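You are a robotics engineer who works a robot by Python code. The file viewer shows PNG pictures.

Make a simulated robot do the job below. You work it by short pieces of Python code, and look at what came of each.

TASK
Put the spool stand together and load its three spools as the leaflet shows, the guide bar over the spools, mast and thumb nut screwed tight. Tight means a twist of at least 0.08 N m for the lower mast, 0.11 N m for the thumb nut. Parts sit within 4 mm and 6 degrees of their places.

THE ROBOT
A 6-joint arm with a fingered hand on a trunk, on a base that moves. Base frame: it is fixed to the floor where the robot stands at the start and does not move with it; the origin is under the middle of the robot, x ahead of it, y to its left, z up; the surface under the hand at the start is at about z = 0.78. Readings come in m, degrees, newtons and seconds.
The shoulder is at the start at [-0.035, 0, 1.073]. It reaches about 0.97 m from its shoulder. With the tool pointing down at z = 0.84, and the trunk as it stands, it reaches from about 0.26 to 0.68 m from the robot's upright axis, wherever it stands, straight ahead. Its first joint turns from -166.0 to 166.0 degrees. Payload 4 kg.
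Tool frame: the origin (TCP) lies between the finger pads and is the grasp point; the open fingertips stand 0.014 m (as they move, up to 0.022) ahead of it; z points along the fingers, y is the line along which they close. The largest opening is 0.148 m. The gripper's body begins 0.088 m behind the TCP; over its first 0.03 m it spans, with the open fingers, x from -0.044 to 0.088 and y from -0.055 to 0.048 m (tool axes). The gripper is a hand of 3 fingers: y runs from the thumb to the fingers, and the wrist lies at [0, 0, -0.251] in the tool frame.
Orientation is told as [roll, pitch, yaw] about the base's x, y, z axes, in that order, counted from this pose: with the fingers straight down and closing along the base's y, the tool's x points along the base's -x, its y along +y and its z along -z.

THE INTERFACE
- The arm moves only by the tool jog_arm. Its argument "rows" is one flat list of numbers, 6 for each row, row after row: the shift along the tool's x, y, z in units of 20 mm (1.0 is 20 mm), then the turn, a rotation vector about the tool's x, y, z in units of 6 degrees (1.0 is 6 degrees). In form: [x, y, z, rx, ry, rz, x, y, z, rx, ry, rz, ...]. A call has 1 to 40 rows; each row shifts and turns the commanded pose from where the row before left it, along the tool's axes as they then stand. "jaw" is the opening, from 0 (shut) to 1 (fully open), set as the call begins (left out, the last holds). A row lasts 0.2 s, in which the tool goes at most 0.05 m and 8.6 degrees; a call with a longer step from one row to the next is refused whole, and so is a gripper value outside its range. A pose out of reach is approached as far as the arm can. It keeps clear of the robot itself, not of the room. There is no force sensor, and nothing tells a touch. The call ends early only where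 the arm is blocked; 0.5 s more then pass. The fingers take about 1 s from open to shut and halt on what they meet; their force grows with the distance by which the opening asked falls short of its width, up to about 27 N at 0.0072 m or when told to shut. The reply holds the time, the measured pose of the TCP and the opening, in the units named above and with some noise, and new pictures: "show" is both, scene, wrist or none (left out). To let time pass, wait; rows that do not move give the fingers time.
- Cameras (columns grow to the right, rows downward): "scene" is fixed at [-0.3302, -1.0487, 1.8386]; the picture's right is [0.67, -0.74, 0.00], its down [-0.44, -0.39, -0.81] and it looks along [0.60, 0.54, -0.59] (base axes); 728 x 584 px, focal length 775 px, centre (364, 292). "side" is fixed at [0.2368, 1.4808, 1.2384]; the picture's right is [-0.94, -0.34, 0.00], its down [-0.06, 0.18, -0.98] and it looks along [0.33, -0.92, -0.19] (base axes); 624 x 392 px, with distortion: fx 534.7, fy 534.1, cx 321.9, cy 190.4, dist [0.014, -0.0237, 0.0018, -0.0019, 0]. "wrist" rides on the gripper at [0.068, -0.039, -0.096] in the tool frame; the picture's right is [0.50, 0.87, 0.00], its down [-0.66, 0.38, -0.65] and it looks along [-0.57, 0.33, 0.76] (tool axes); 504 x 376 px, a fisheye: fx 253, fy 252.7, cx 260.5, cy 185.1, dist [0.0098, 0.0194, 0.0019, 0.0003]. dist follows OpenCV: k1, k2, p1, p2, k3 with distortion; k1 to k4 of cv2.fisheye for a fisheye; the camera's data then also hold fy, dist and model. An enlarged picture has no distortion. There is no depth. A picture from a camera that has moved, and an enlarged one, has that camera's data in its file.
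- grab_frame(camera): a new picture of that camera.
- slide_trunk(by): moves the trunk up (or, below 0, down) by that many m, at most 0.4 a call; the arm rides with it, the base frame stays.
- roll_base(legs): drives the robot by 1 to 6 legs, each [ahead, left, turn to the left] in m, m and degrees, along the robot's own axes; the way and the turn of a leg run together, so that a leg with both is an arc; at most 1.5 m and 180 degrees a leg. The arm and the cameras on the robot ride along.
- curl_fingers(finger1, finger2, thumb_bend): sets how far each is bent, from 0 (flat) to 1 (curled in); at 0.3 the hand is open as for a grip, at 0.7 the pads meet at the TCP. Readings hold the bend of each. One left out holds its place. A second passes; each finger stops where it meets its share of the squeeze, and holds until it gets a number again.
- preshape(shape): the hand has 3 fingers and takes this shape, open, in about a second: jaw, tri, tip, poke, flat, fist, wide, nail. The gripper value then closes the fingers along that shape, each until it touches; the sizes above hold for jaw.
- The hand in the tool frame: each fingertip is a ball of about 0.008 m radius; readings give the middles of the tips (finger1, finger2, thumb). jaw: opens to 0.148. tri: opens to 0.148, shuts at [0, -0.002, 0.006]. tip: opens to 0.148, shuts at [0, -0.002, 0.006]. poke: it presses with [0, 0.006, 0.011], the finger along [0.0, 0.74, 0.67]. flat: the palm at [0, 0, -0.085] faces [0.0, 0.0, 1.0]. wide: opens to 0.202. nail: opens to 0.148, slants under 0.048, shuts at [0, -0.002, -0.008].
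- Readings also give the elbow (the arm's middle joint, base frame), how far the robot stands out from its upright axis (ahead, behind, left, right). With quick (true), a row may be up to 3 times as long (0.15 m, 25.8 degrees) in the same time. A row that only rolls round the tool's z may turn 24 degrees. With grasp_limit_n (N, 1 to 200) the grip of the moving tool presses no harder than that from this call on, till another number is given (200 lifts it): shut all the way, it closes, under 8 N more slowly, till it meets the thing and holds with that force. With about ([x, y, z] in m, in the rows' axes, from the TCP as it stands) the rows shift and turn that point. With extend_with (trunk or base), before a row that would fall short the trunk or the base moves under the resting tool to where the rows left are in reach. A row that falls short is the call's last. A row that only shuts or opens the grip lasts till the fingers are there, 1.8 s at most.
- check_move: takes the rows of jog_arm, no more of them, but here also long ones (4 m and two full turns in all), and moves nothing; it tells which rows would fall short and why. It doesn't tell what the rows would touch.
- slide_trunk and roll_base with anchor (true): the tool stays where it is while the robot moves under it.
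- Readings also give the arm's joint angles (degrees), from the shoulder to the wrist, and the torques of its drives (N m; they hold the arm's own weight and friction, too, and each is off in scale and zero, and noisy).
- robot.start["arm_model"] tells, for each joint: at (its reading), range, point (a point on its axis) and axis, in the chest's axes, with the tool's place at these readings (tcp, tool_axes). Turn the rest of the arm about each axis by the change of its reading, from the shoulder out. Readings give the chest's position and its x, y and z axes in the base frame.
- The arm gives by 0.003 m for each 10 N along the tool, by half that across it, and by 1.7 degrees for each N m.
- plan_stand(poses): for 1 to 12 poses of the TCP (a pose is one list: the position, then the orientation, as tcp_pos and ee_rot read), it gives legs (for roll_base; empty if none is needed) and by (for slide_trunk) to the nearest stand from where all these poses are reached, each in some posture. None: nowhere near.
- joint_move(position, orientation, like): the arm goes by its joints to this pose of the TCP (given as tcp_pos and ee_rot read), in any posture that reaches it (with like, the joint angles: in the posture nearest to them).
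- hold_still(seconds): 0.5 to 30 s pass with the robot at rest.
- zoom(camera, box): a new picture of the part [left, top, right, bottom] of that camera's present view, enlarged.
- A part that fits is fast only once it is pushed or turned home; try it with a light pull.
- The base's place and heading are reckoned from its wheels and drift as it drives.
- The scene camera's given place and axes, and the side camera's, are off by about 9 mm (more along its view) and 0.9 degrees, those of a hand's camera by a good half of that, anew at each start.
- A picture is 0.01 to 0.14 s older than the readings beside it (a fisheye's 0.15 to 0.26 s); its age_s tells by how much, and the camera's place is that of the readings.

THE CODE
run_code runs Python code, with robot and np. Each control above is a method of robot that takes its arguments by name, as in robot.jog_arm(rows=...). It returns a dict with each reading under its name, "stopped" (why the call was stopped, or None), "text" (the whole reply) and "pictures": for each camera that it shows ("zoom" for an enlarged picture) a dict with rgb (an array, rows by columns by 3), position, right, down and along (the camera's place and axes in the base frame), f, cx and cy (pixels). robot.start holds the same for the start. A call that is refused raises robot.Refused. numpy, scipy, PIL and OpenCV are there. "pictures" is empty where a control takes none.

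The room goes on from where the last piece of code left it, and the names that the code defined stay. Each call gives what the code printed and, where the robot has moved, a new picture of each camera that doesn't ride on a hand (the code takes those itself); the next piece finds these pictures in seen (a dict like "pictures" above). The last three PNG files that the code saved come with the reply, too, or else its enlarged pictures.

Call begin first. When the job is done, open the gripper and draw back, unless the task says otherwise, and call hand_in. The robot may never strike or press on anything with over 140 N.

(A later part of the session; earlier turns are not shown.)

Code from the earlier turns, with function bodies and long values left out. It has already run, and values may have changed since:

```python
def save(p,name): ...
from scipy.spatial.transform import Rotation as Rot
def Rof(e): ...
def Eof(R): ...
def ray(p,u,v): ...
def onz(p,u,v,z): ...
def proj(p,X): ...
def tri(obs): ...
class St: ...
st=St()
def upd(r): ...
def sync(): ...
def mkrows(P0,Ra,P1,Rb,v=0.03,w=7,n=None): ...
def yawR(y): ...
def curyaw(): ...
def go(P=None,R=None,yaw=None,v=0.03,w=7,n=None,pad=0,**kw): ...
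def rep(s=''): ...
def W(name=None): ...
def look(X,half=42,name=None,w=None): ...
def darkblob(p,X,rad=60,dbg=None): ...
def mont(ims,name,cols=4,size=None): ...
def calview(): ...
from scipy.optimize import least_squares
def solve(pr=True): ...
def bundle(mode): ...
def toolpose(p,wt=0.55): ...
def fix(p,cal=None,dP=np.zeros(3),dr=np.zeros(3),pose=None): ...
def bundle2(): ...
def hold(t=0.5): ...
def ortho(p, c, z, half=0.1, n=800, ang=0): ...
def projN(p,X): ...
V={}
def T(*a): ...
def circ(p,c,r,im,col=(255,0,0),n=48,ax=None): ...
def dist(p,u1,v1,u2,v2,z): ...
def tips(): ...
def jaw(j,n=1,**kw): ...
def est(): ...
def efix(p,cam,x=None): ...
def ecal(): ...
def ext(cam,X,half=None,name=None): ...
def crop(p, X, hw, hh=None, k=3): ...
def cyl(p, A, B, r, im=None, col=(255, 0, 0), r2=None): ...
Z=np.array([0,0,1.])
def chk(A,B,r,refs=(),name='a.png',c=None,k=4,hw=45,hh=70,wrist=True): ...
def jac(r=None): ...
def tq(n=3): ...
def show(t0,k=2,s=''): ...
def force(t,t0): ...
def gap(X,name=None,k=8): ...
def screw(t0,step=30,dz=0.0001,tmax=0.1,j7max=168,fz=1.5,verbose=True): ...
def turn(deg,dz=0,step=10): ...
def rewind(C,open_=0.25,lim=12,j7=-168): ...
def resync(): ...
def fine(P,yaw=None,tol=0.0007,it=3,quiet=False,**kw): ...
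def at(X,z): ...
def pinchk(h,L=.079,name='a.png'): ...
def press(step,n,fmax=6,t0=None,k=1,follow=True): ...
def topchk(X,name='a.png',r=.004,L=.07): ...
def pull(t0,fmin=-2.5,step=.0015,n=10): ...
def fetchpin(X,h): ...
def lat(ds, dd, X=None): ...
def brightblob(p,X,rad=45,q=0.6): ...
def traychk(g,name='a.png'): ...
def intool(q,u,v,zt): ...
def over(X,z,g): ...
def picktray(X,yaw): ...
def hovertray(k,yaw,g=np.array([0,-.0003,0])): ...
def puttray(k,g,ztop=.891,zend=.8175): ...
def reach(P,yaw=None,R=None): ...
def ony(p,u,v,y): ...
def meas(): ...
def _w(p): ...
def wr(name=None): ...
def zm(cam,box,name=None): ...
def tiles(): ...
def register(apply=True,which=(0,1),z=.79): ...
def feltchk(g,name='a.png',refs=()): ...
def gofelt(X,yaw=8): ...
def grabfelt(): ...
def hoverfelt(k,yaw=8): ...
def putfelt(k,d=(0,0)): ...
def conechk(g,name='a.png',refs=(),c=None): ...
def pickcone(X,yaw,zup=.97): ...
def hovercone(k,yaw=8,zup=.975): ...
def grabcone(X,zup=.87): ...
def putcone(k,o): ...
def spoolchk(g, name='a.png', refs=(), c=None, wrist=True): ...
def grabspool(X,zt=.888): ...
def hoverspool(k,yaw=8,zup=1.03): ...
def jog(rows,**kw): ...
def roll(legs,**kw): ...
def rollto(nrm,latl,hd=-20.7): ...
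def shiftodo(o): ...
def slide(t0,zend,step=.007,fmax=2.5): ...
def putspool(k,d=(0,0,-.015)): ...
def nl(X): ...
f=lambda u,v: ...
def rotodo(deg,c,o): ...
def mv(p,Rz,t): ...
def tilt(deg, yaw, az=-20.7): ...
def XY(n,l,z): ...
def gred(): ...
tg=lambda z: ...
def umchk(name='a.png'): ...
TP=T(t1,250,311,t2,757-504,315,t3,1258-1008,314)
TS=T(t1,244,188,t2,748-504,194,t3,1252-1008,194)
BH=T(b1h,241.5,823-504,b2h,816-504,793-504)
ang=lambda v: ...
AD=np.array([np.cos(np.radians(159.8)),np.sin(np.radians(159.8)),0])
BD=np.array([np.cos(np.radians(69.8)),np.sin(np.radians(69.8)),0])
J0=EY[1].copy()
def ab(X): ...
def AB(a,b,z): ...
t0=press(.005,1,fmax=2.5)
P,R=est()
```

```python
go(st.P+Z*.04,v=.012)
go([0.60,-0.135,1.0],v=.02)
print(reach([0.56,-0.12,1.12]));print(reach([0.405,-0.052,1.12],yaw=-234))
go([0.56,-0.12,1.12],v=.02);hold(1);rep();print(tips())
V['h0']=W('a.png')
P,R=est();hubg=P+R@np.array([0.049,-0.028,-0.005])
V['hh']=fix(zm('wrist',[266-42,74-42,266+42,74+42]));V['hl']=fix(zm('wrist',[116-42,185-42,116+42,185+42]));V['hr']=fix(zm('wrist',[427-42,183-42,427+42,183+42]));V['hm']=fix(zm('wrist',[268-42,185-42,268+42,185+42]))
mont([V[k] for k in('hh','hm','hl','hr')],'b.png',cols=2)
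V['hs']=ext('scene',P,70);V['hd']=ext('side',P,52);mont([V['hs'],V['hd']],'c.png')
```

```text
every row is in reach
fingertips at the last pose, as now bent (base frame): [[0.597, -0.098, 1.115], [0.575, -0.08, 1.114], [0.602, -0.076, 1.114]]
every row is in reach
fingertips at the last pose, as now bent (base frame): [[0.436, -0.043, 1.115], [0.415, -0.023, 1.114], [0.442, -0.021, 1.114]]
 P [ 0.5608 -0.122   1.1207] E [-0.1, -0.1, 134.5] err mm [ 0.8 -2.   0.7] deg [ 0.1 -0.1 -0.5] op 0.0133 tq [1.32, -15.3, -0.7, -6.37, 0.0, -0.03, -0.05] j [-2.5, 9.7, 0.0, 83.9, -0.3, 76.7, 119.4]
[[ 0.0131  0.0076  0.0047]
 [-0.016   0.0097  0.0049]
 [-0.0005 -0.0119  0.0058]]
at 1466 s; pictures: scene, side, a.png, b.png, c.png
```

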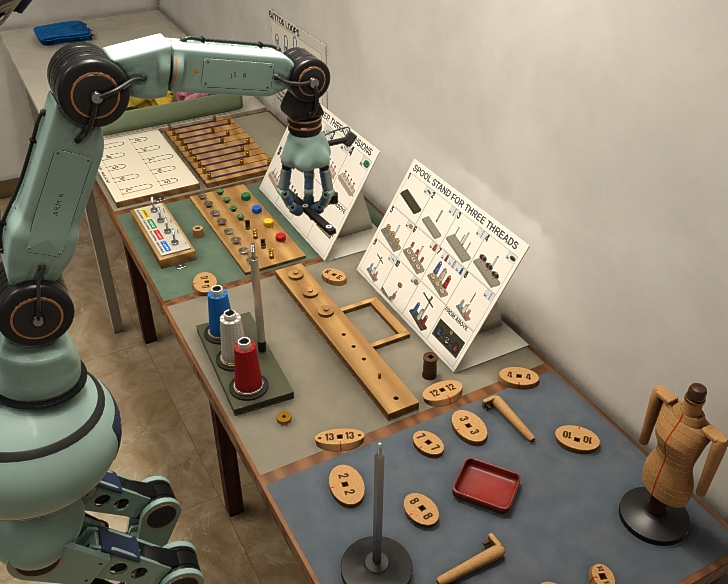

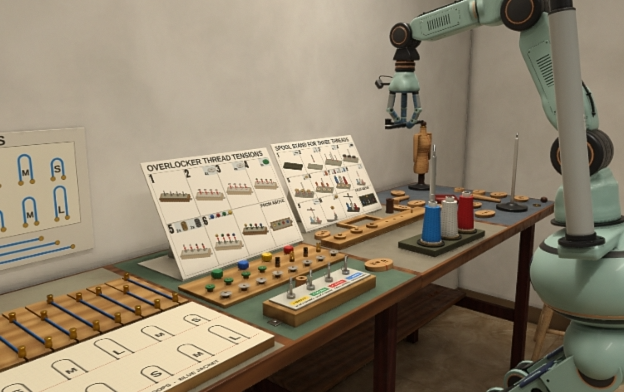

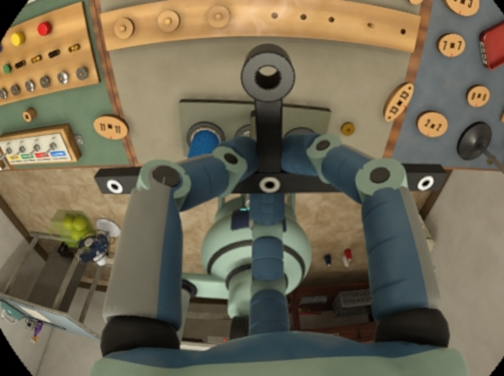

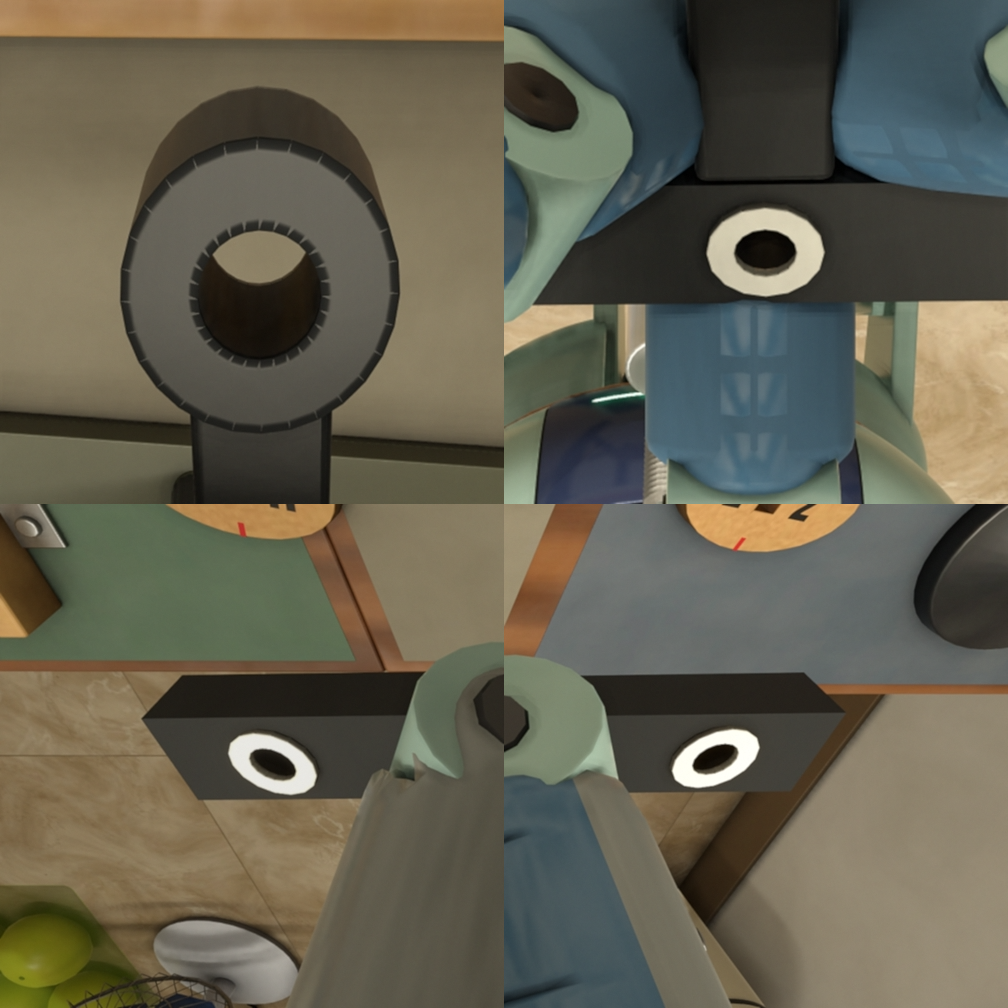

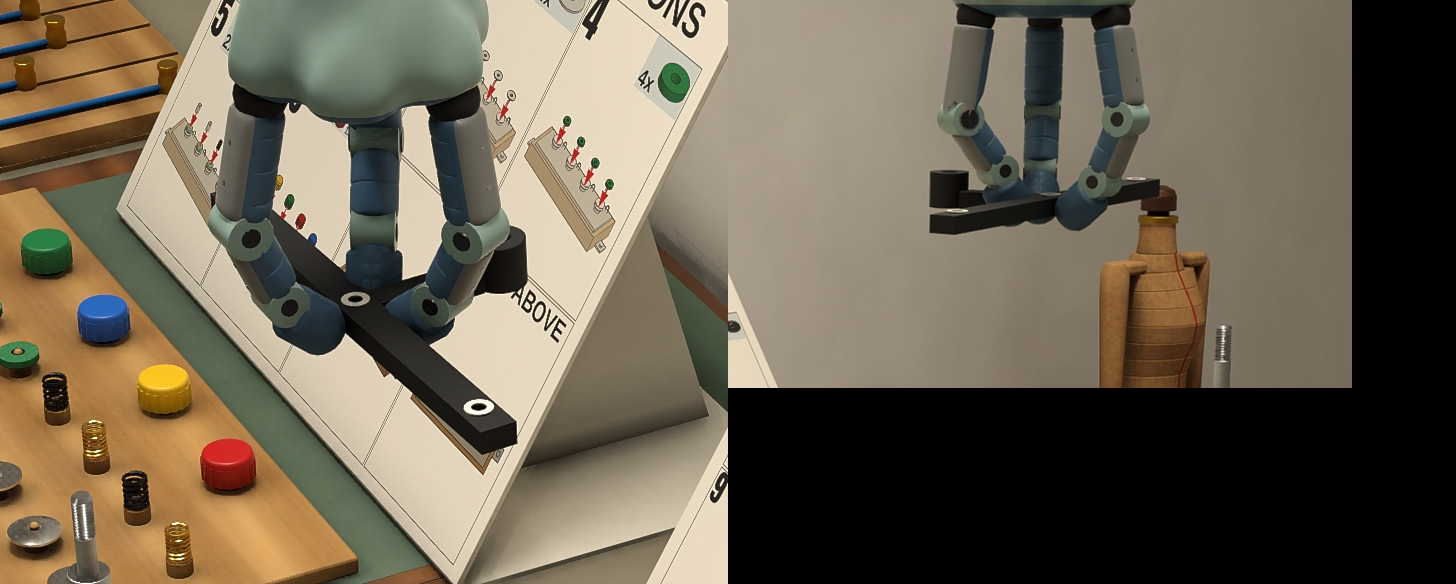

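```python
w=V['h0'];P,R=w['P'],w['R']
# model axes: x from hub toward the bar (AD), y = -BD (right-handed with z up?) 
print(np.cross(AD,BD))
MOD={'m':[0,0,0],'l':[0,-.0926,0],'r':[0,.0926,0],'h':[-.060,0,.0075]}
obs=[('hh',260,285,'h',1),('hm',765.5-504,251,'m',1),('hl',273,763-504,'l',1),('hr',715.5-504,758-504,'r',1)]
ex=[('hs',355,299,'m'),('hs',478.5,407,'r'),('hd',956-728,210,'l'),('hd',1135-728,180,'r'),('hd',949-728,171,'h')]
def pose(x): return np.array(x[:3]),Rot.from_rotvec(x[3:6]).as_matrix()@Rot.from_rotvec([0,0,np.radians(159.8)]).as_matrix()
def res(x,use_ex=True):
    o,M=pose(x);L=[]
    for k,u,v,m,wt in obs:
        q=V[k];X=o+M@np.array(MOD[m]);X=q['P']+q['R']@(R.T@(X-P));L+=list((proj(q,X)-[u,v])*wt/2)
    if use_ex:
        for k,u,v,m in ex:
            off=x[6:8] if k=='hs' else x[8:10]
            L+=list((proj(V[k],o+M@np.array(MOD[m]))+off-[u,v])/1.)
    L+=list(np.array(x[6:10])/5)
    return np.array(L)
for ue in(False,True):
    s=least_squares(res,np.r_[P,0,0,0,0,0,0,0],args=(ue,),x_scale=[.001]*3+[.01]*3+[1]*4);o,M=pose(s.x)
    print(ue,o-P,np.degrees(s.x[3:6]),s.x[6:],np.round(s.fun,1));print(' axis',M[:,2],'yaw',np.degrees(np.arctan2(M[1,0],M[0,0])))
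BO=R.T@(o-P);BM=R.T@M
im=cyl(V['hh'],o+M@[-.06,0,.0075],o+M@[-.06,0,-.0095],.0102);cyl(V['hh'],o+M@[-.06,0,.0075],o+M@[-.06,0,-.0095],.0044,im,col=(0,255,0))
q=crop(V['hd'],o,140,50,3);im2=cyl(q,o+M@[-.06,0,.0075],o+M@[-.06,0,-.0095],.0102)
mont([im,im2],'a.png')
```

```text
[ 0.  0. -1.]
False [-0.0068  0.0005  0.0007] [-1.9752 -0.2895  2.4558] [0. 0. 0. 0.] [-0.   0.   0.1  0.  -0.  -0.  -0.  -0.   0.   0.   0.   0. ]
 axis [-0.0058  0.0343  0.9994] yaw 162.2702399961662
True [-0.0068  0.0005  0.0007] [-1.9236 -0.5236  2.4882] [ 5.0826  1.5643 -2.2643  0.941 ] [ 0.1  0.2  0.3 -0.2 -0.4  0.5 -0.  -0.8 -0.3 -0.7  0.1  0.6 -0.3  1.3  1.6 -1.5 -1.3  0.1  1.   0.3 -0.5  0.2]
 axis [-0.0099  0.0334  0.9994] yaw 162.30457079832377
at 1466 s; pictures: a.png
```

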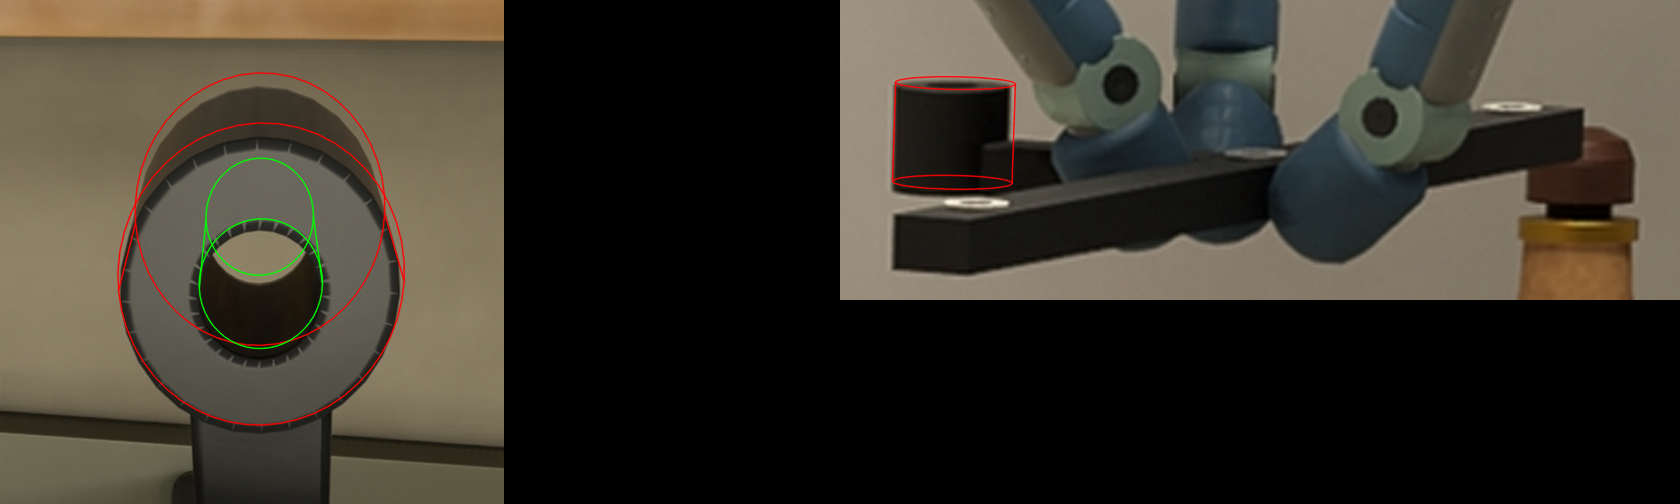

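```python
obs=[('hm',765.5-504,251,'m',1),('hl',273,763-504,'l',1),('hr',715.5-504,758-504,'r',1)]
def res2(x):
    o,M=pose(x);ro,ri,ht,hb=x[10:14];MOD['h']=[-.06,0,ht];L=list(res(x));q=V['hh']
    def dc(u,v,z,r):
        d=q['R'].T@ray(q,u,v);c=q['R'].T@(q['position']-q['P']);d=M.T@(R@d);c=M.T@(P+R@c-o);X=c+d*(z-c[2])/d[2];return (np.hypot(X[0]+.06,X[1])-r)*1e3/.15
    for u,v in[(121,287),(399,280),(260,137),(260,432)]: L.append(dc(u,v,ht,ro))
    for u,v in[(199,293),(321,291),(260,231),(260,357)]: L.append(dc(u,v,ht,ri))
    L+=[dc(260,87,hb,ro),dc(260,283,hb,ri),dc(213,254,hb,ri),dc(306,250,hb,ri),(ro-.01)/.0002,(ht-.0075)/.001,(ht-hb-.017)/.001]
    return np.array(L)
s=least_squares(res2,np.r_[s.x,.01,.0044,.0075,-.0095],x_scale=[.001]*3+[.01]*3+[1]*4+[.001]*4);o,M=pose(s.x)
print(o-P,np.degrees(s.x[3:6]),s.x[6:10],s.x[10:]*1e3,np.round(s.fun,1));print(' axis',M[:,2],'yaw',np.degrees(np.arctan2(M[1,0],M[0,0])))
BO=R.T@(o-P);BM=R.T@M;RO,RI,HT,HB=s.x[10:14]
im=cyl(V['hh'],o+M@[-.06,0,HT],o+M@[-.06,0,HB],RO);cyl(V['hh'],o+M@[-.06,0,HT],o+M@[-.06,0,HB],RI,im,col=(0,255,0))
q=crop(V['hd'],o,140,50,3);im2=cyl(q,o+M@[-.06,0,HT],o+M@[-.06,0,HB],RO)
mont([im,im2],'a.png')
```

```text
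[-0.0071  0.0006  0.0005] [-2.1594 -1.1789  2.513 ] [ 5.8727  1.0341 -2.8716  1.2824] [ 9.9146  4.3031  7.798  -8.4145] [ 0.2  0.7  0.5  1.1 -0.9 -0.2 -0.3 -0.7  0.1  0.6 -0.3  2.   1.5 -0.8 -1.1 -1.2  1.2  0.2 -0.6  0.3 -0.3 -0.5  0.5  0.8  0.2  0.3 -0.2  0.1 -0.8  0.2 -0.3
 -0.3 -0.4  0.3 -0.8]
 axis [-0.0214  0.0372  0.9991] yaw 162.33965749821633
at 1466 s; pictures: a.png
```

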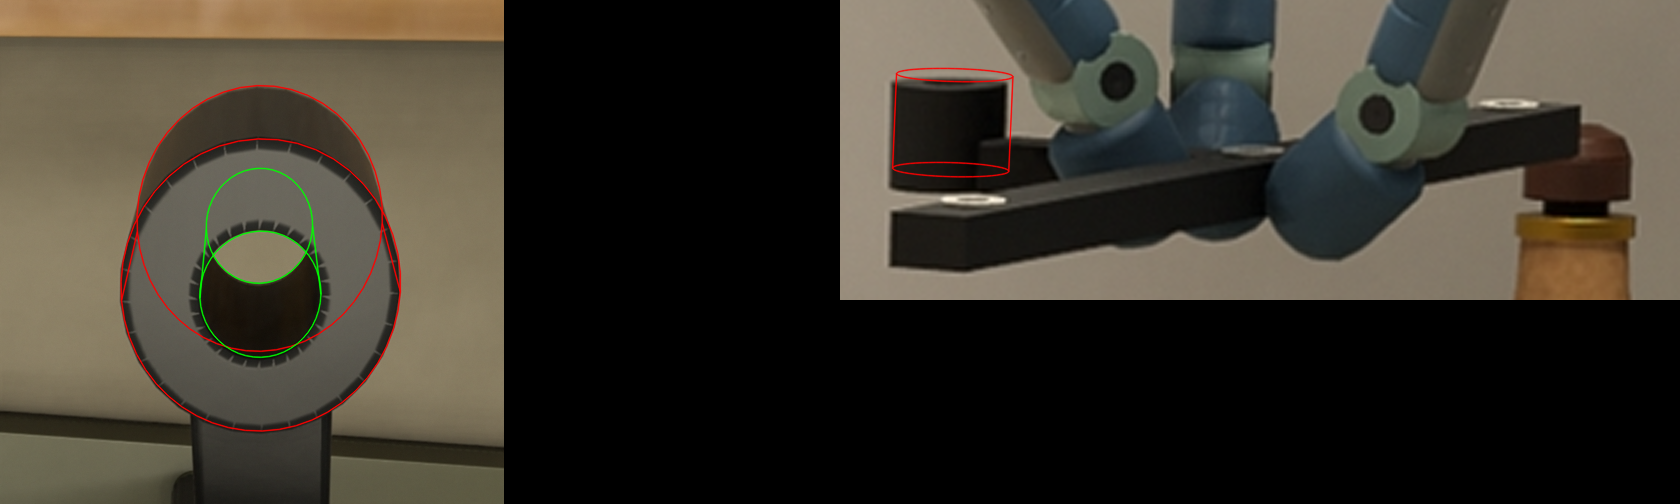

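```python
o,M=pose(np.r_[s.x[:3],np.radians([-2.05,-.6,2.5])]);BM=R.T@M
ht_world=pose(s.x)[0]+pose(s.x)[1]@[-.06,0,HT]
BO=R.T@(o-P)
HT,HB=.0078,-.0095
HTt=BO+BM@[-.06,0,HT];HBt=BO+BM@[-.06,0,HB]
print('check',P+R@HTt-ht_world)
def barR(yaw): return Rot.from_rotvec([0,0,np.radians(yaw)]).as_matrix()@BM.T
Rb=barR(156.0)
tgt=TP+Z*.012-Rb@HBt;print(tgt,Eof(Rb))
print(reach(tgt+Z*.025,R=Rb))
go(np.r_[tgt[:2],1.12],R=Rb,v=.02);hold(1)
fine(tgt);rep()
def barchk(name='a.png',hw=45,hh=60):
    P,R=est();A=P+R@HTt;B=P+R@HBt;print('hub bottom - tip',(B-TP)*1e3,'axis',R@BM[:,2],'yaw',np.degrees(np.arctan2(*(R@BM[:,0])[1::-1])))
    chk(A,B,.01,refs=[(TP,TS,.004)],name=name,c=(B+TP)/2,hw=hw,hh=hh,wrist=False)
    q=look((A+B)/2,42);V['c_w']=q;im=cyl(q,A,B,RI);cyl(q,TP,TS,.004,im,col=(0,255,0))
    mont([im,q,V['c_scene'],V['c_side']],'b.png')
barchk()
```

```text
check [ 0.0001 -0.     -0.0006]
[ 0.41   -0.052   1.0855] [ -0.979   -2.0571 123.9791]
every row is in reach
fingertips at the last pose, as now bent (base frame): [[0.441, -0.043, 1.105], [0.42, -0.022, 1.105], [0.447, -0.021, 1.104]]
fine [ 0.41   -0.052   1.0855] err [ 0.1 -0.1  0.2] it 2 E [-0.9, -2.1, 128.8]
 P [ 0.4096 -0.052   1.0854] E [-0.9, -2.1, 128.8] err mm [-0.3 -0.1  0.1] deg [-0.1 -0.1 -0.7] op 0.0125 tq [1.25, -7.49, -0.7, -6.0, 0.05, -0.02, -0.03] j [-3.5, -13.1, 0.0, 118.6, 1.5, 65.9, 125.3]
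hub bottom - tip [ 0.1503  0.7722 11.731 ] axis [-0.0005  0.0004  1.    ] yaw 156.67517683002973
at 1473 s; pictures: scene, side, a.png
```

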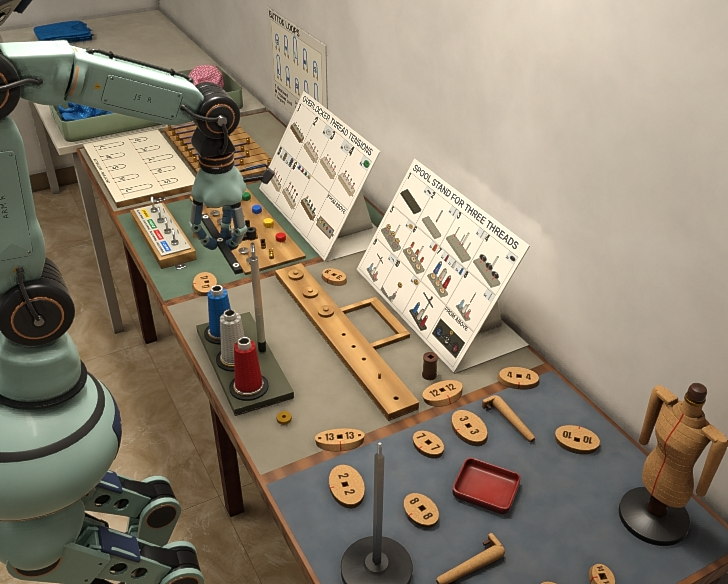

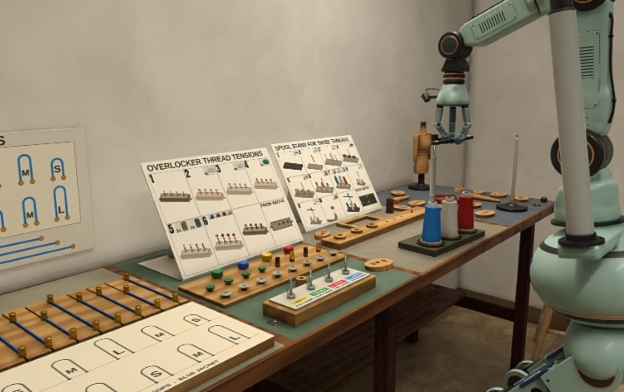

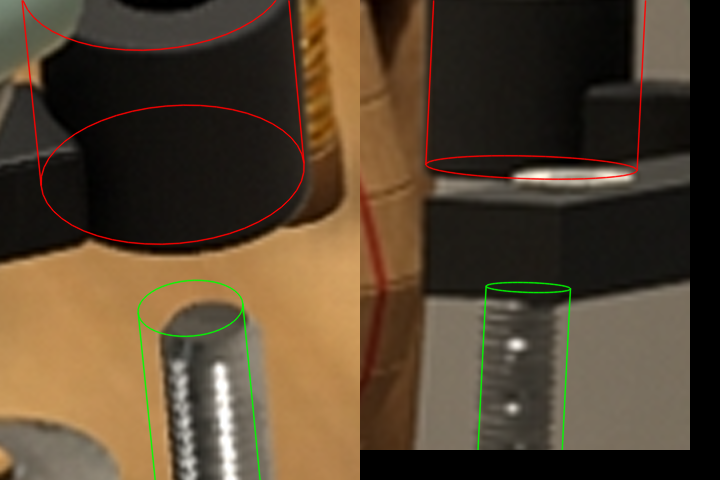

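```python
def barchk(hw=60,hh=75):
    P,R=est();A=P+R@HTt;B=P+R@HBt;print('hub bottom - tip',(B-TP)*1e3,'axis',R@BM[:,2],'yaw',np.degrees(np.arctan2(*(R@BM[:,0])[1::-1])))
    chk(A,B,.01,refs=[(TP,TS,.004)],name='a.png',c=B,hw=hw,hh=hh,wrist=False)
    q=look((A+B)/2,42);V['c_w']=q;im=cyl(q,A,B,RI);cyl(q,TP,TS,.004,im,col=(0,255,0))
    mont([im,q],'b.png');mont([V['c_scene'],V['c_side']],'c.png')
barchk()
```

```text
hub bottom - tip [ 0.1503  0.7722 11.731 ] axis [-0.0005  0.0004  1.    ] yaw 156.67517683002973
at 1473 s; pictures: a.png, b.png, c.png
```

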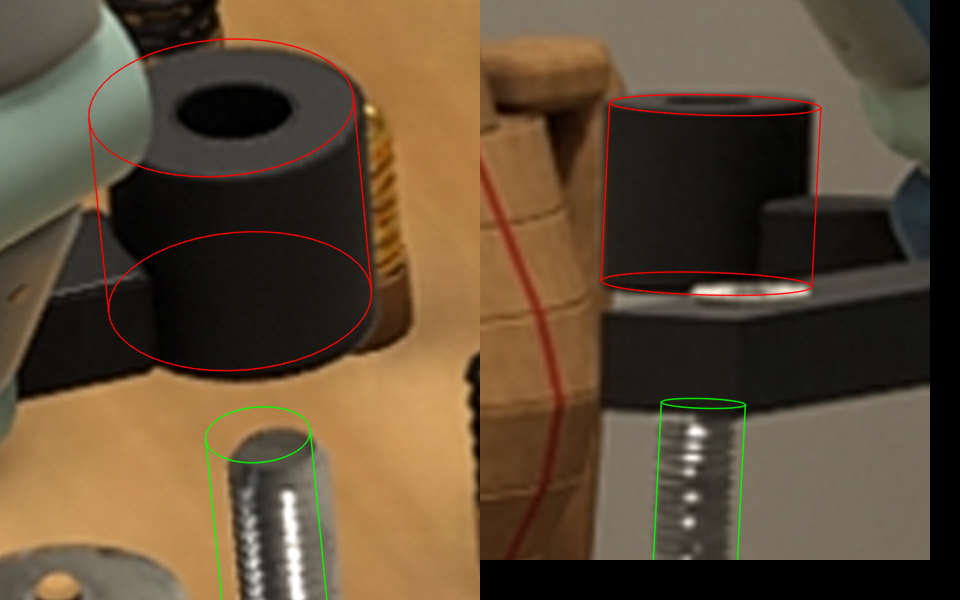

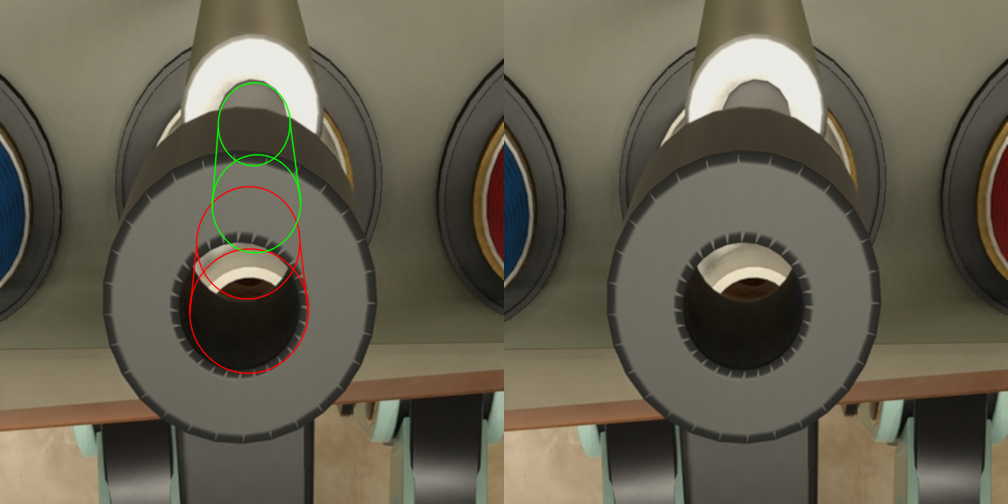

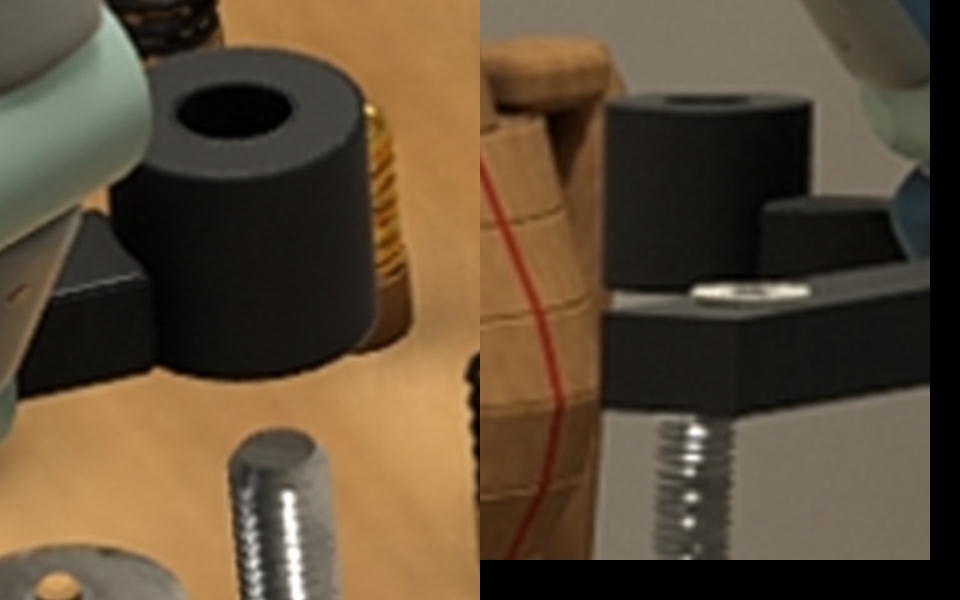

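```python
go(st.P+np.array([0,-.0015,-.008]));hold(1)
barchk()
```

```text
hub bottom - tip [-0.4749 -0.3702  4.3692] axis [ 0.0001 -0.0004  1.    ] yaw 156.6608722669969
at 1474 s; pictures: scene, side, a.png, b.png, c.png
```

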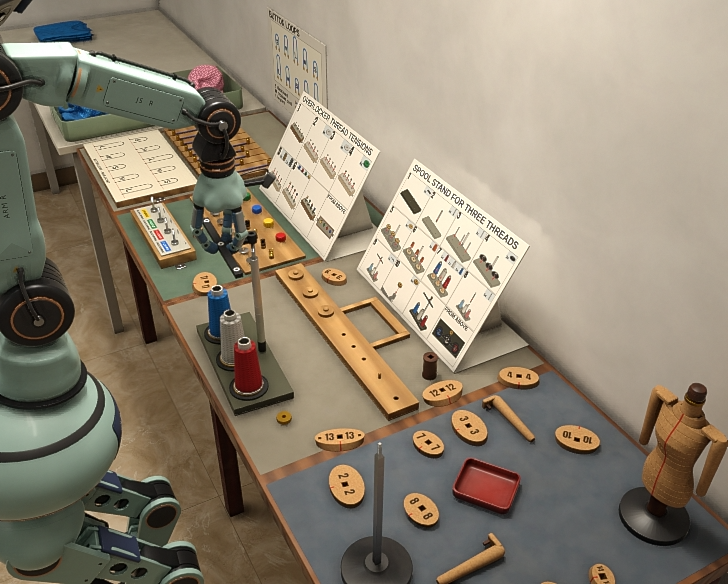

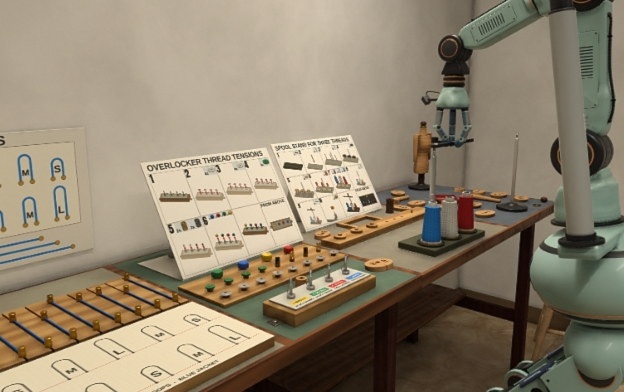

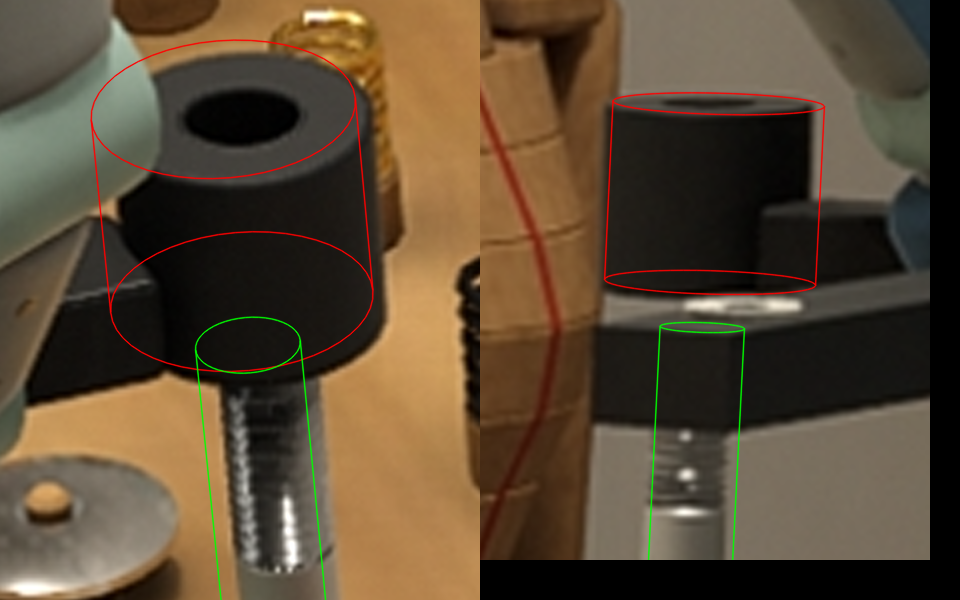

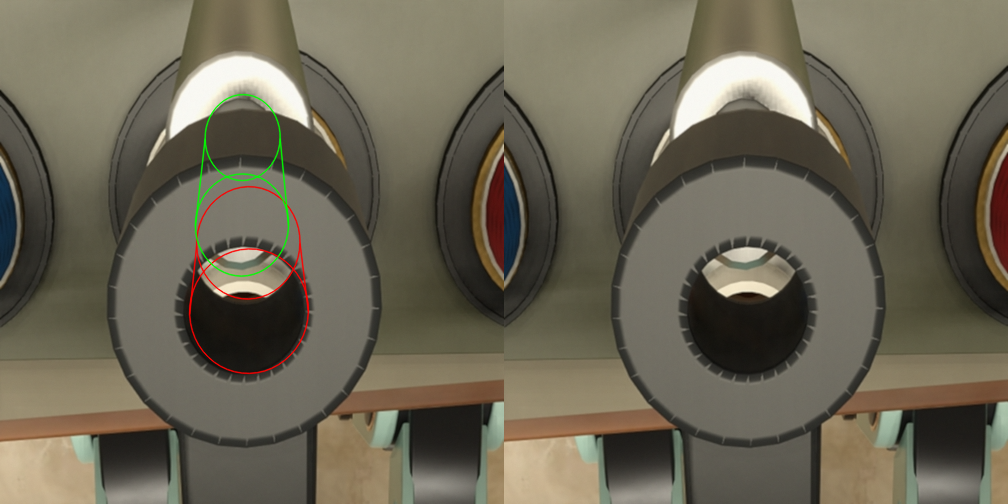

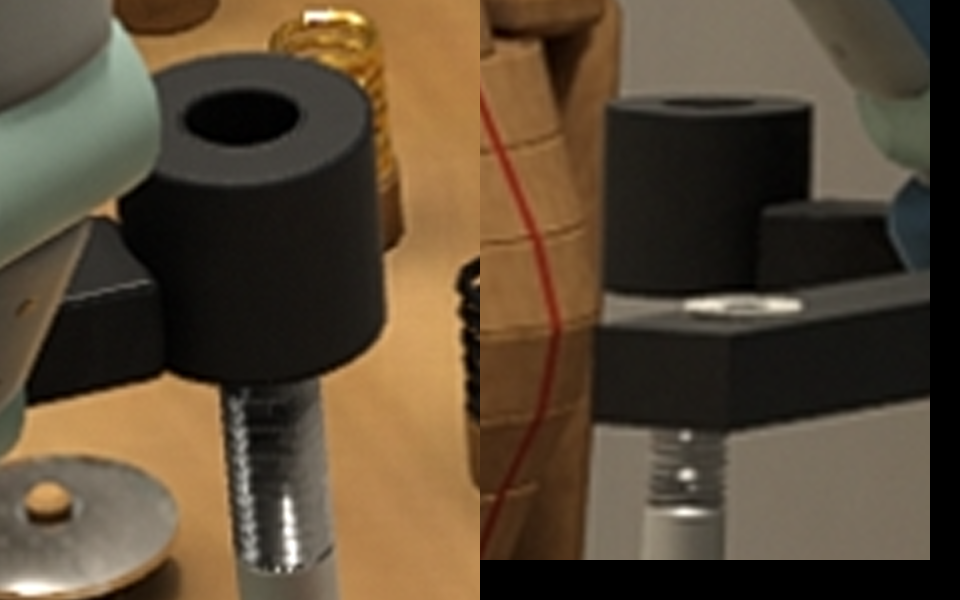

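```python
AD2=np.array([np.cos(np.radians(156)),np.sin(np.radians(156)),0]);BD2=np.array([np.cos(np.radians(66)),np.sin(np.radians(66)),0])
go(st.P-AD2*.0008-Z*.001);t0=tq(3)
def dn(step,n,fmax=1.3):
    for i in range(n):
        go(st.P-Z*step);t=tq(2);F=force(t,t0);P,R=est()
        print('hub bottom above shoulder %.1f'%((P+R@HBt-TS)[2]*1e3),'F',np.round(F,1),'dT',np.round((t-t0)[3:],3),st.r['opening'])
        if F[2]>fmax: break
dn(.0015,5)
barchk()
```

```text
hub bottom above shoulder 34.7 F [ 0.   0.1 -0.3] dT [-0.133  0.002  0.007  0.01 ] 0.0137
hub bottom above shoulder 33.9 F [-0.   0.1 -0.2] dT [-0.088 -0.003 -0.003  0.005] 0.0132
hub bottom above shoulder 31.8 F [ 0.   0.1 -0.2] dT [-0.053 -0.018 -0.003 -0.005] 0.0132
hub bottom above shoulder 30.4 F [ 0.   0.  -0.3] dT [-0.133 -0.008  0.012  0.   ] 0.0128
hub bottom above shoulder 28.6 F [-0. -0. -0.] dT [ 0.002  0.007 -0.003 -0.015] 0.0128
hub bottom - tip [ 0.0364 -0.7019 -4.9017] axis [-0.0004  0.0003  1.    ] yaw 156.642239255705
at 1485 s; pictures: scene, side, a.png, b.png, c.png
```

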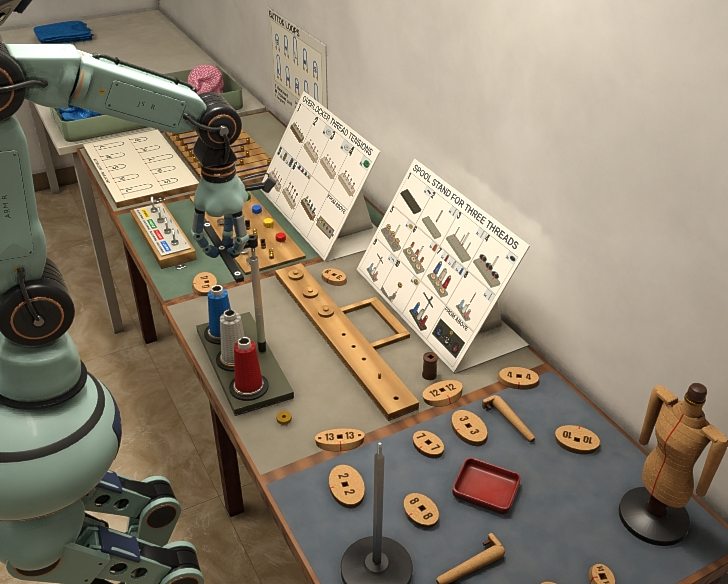

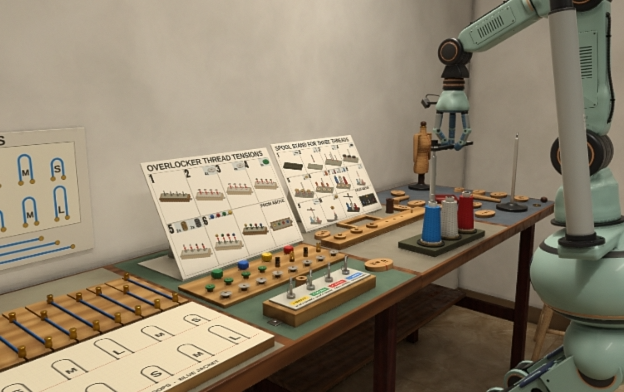

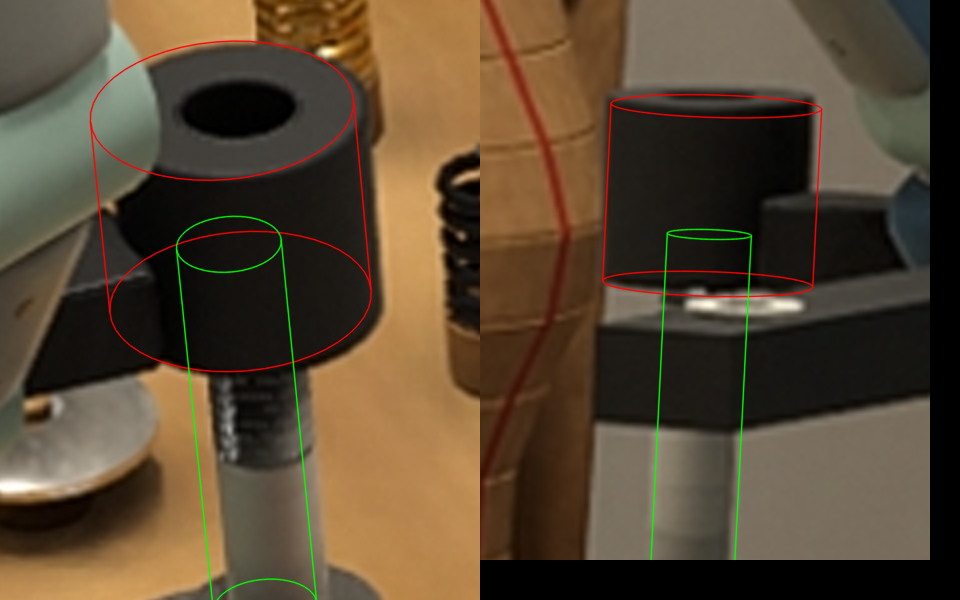

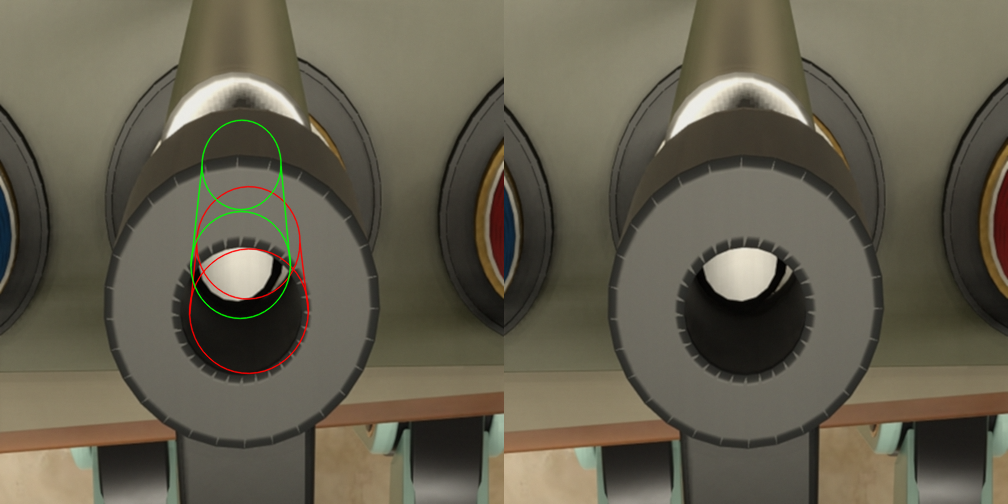

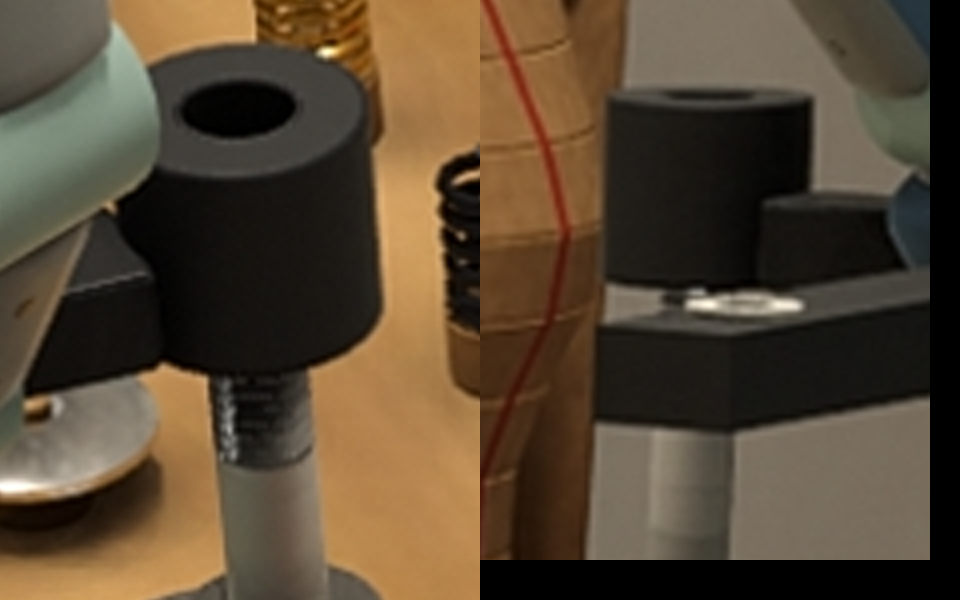

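```python
go(st.P+BD2*.0003)
dn(.003,8,fmax=1.2)
barchk()
```

```text
hub bottom above shoulder 26.0 F [-0.   0.1  0. ] dT [ 0.002 -0.008 -0.023 -0.01 ] 0.0131
hub bottom above shoulder 24.2 F [ 0.1 -0.  -0.1] dT [0.007 0.007 0.022 0.01 ] 0.0131
hub bottom above shoulder 19.2 F [ 0.2 -0.  -0.1] dT [0.052 0.012 0.042 0.005] 0.0132
hub bottom above shoulder 17.5 F [ 0.1 -0.  -0.2] dT [0.027 0.002 0.017 0.   ] 0.0132
hub bottom above shoulder 14.6 F [ 0.1 -0.  -0.2] dT [0.037 0.002 0.007 0.005] 0.0132
hub bottom above shoulder 11.4 F [ 0.1 -0.  -0.1] dT [0.092 0.007 0.002 0.005] 0.0132
hub bottom above shoulder 7.5 F [0.2 0.1 0. ] dT [ 0.167 -0.013 -0.003  0.   ] 0.0131
hub bottom above shoulder 5.5 F [ 0.2 -0.1  0.1] dT [ 0.202 -0.003  0.012 -0.005] 0.0131
hub bottom - tip [ -0.0282  -2.5996 -28.0357] axis [-0.0005  0.0006  1.    ] yaw 156.63814381627685
at 1500 s; pictures: scene, side, a.png, b.png, c.png
```

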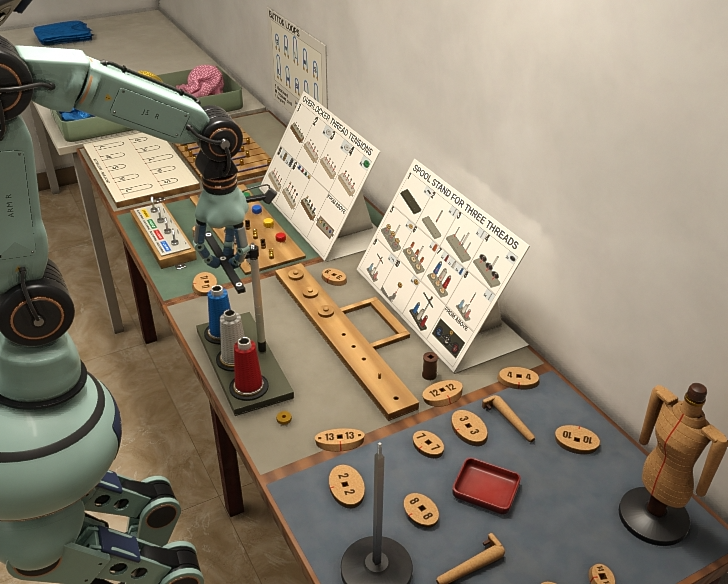

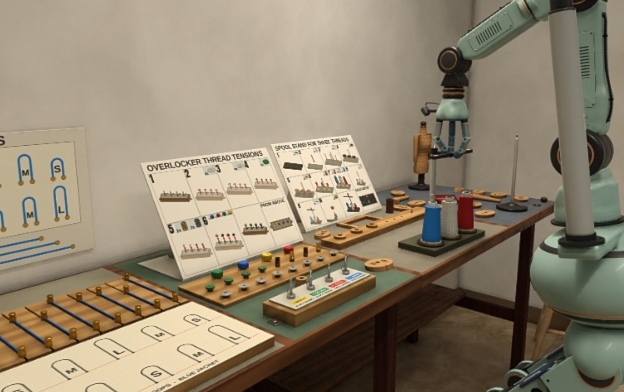

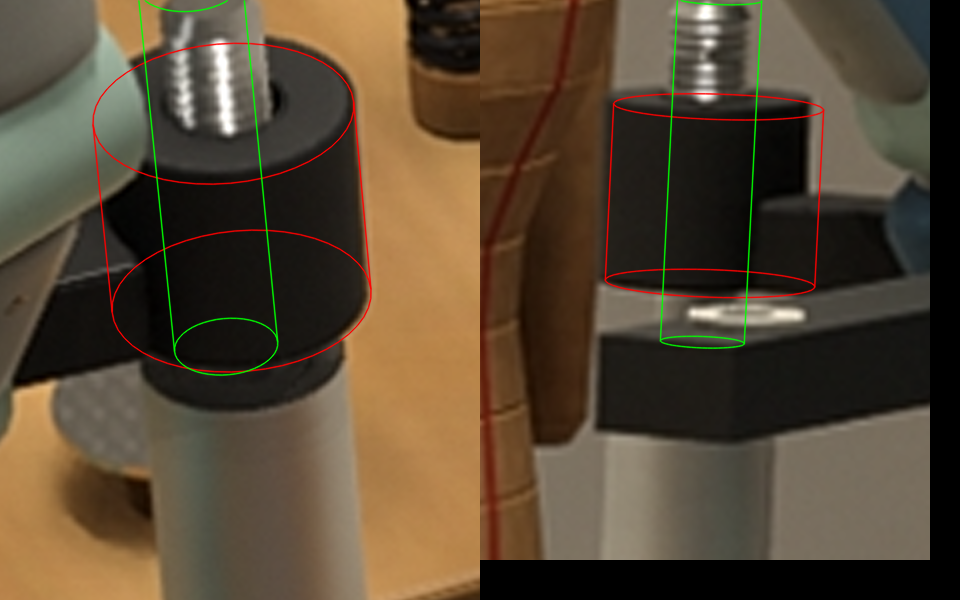

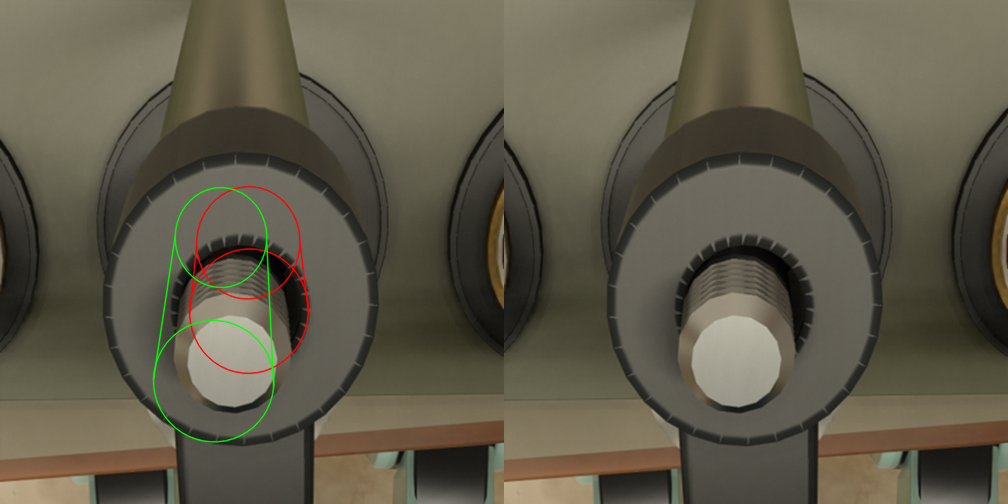

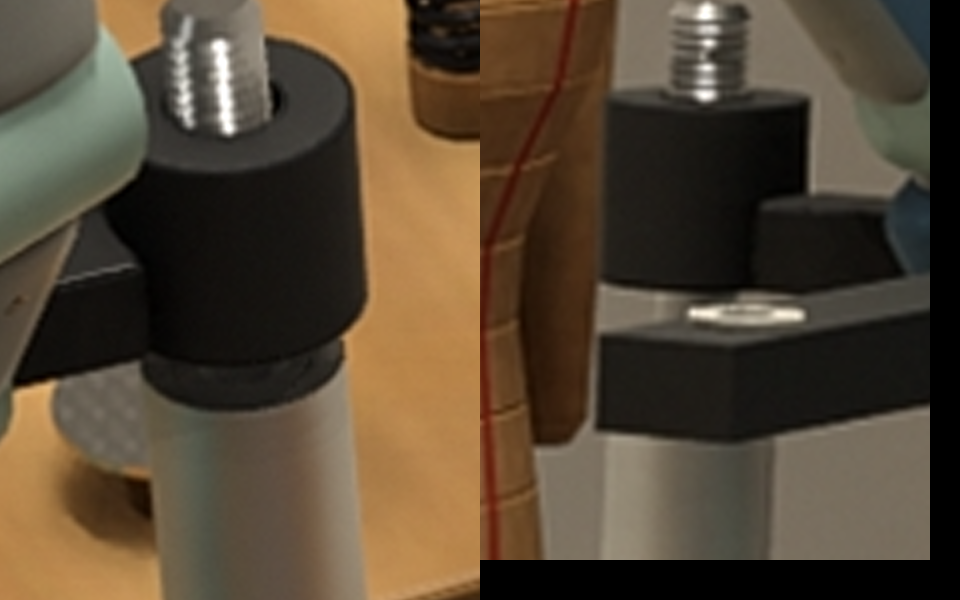

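```python
go(st.P+BD2*.0005)
dn(.0015,6,fmax=0.7)
barchk()
V['s1']=W('a.png')
```

```text
hub bottom above shoulder 4.7 F [0.2 0.1 0. ] dT [ 0.172 -0.013 -0.003  0.   ] 0.0131
hub bottom above shoulder 2.1 F [ 0.2 -0.  -0.2] dT [ 0.147 -0.003  0.022  0.01 ] 0.0132
hub bottom above shoulder 0.2 F [ 0.2 -0.  -0.1] dT [ 0.207 -0.003 -0.003  0.   ] 0.0131
hub bottom above shoulder -0.7 F [-0.2  0.6 -0.2] dT [-0.098 -0.118 -0.128  0.025] 0.0132
hub bottom above shoulder -2.1 F [0.1 0.4 0.7] dT [ 0.347 -0.098 -0.073  0.025] 0.0133
hub bottom above shoulder -2.7 F [-0.3  0.2  1. ] dT [ 0.292  0.007 -0.118  0.   ] 0.0133
hub bottom - tip [  1.6651  -0.8395 -36.1972] axis [-0.001   0.0023  1.    ] yaw 156.70557947470047
at 1511 s; pictures: scene, side, b.png, c.png, a.png
```

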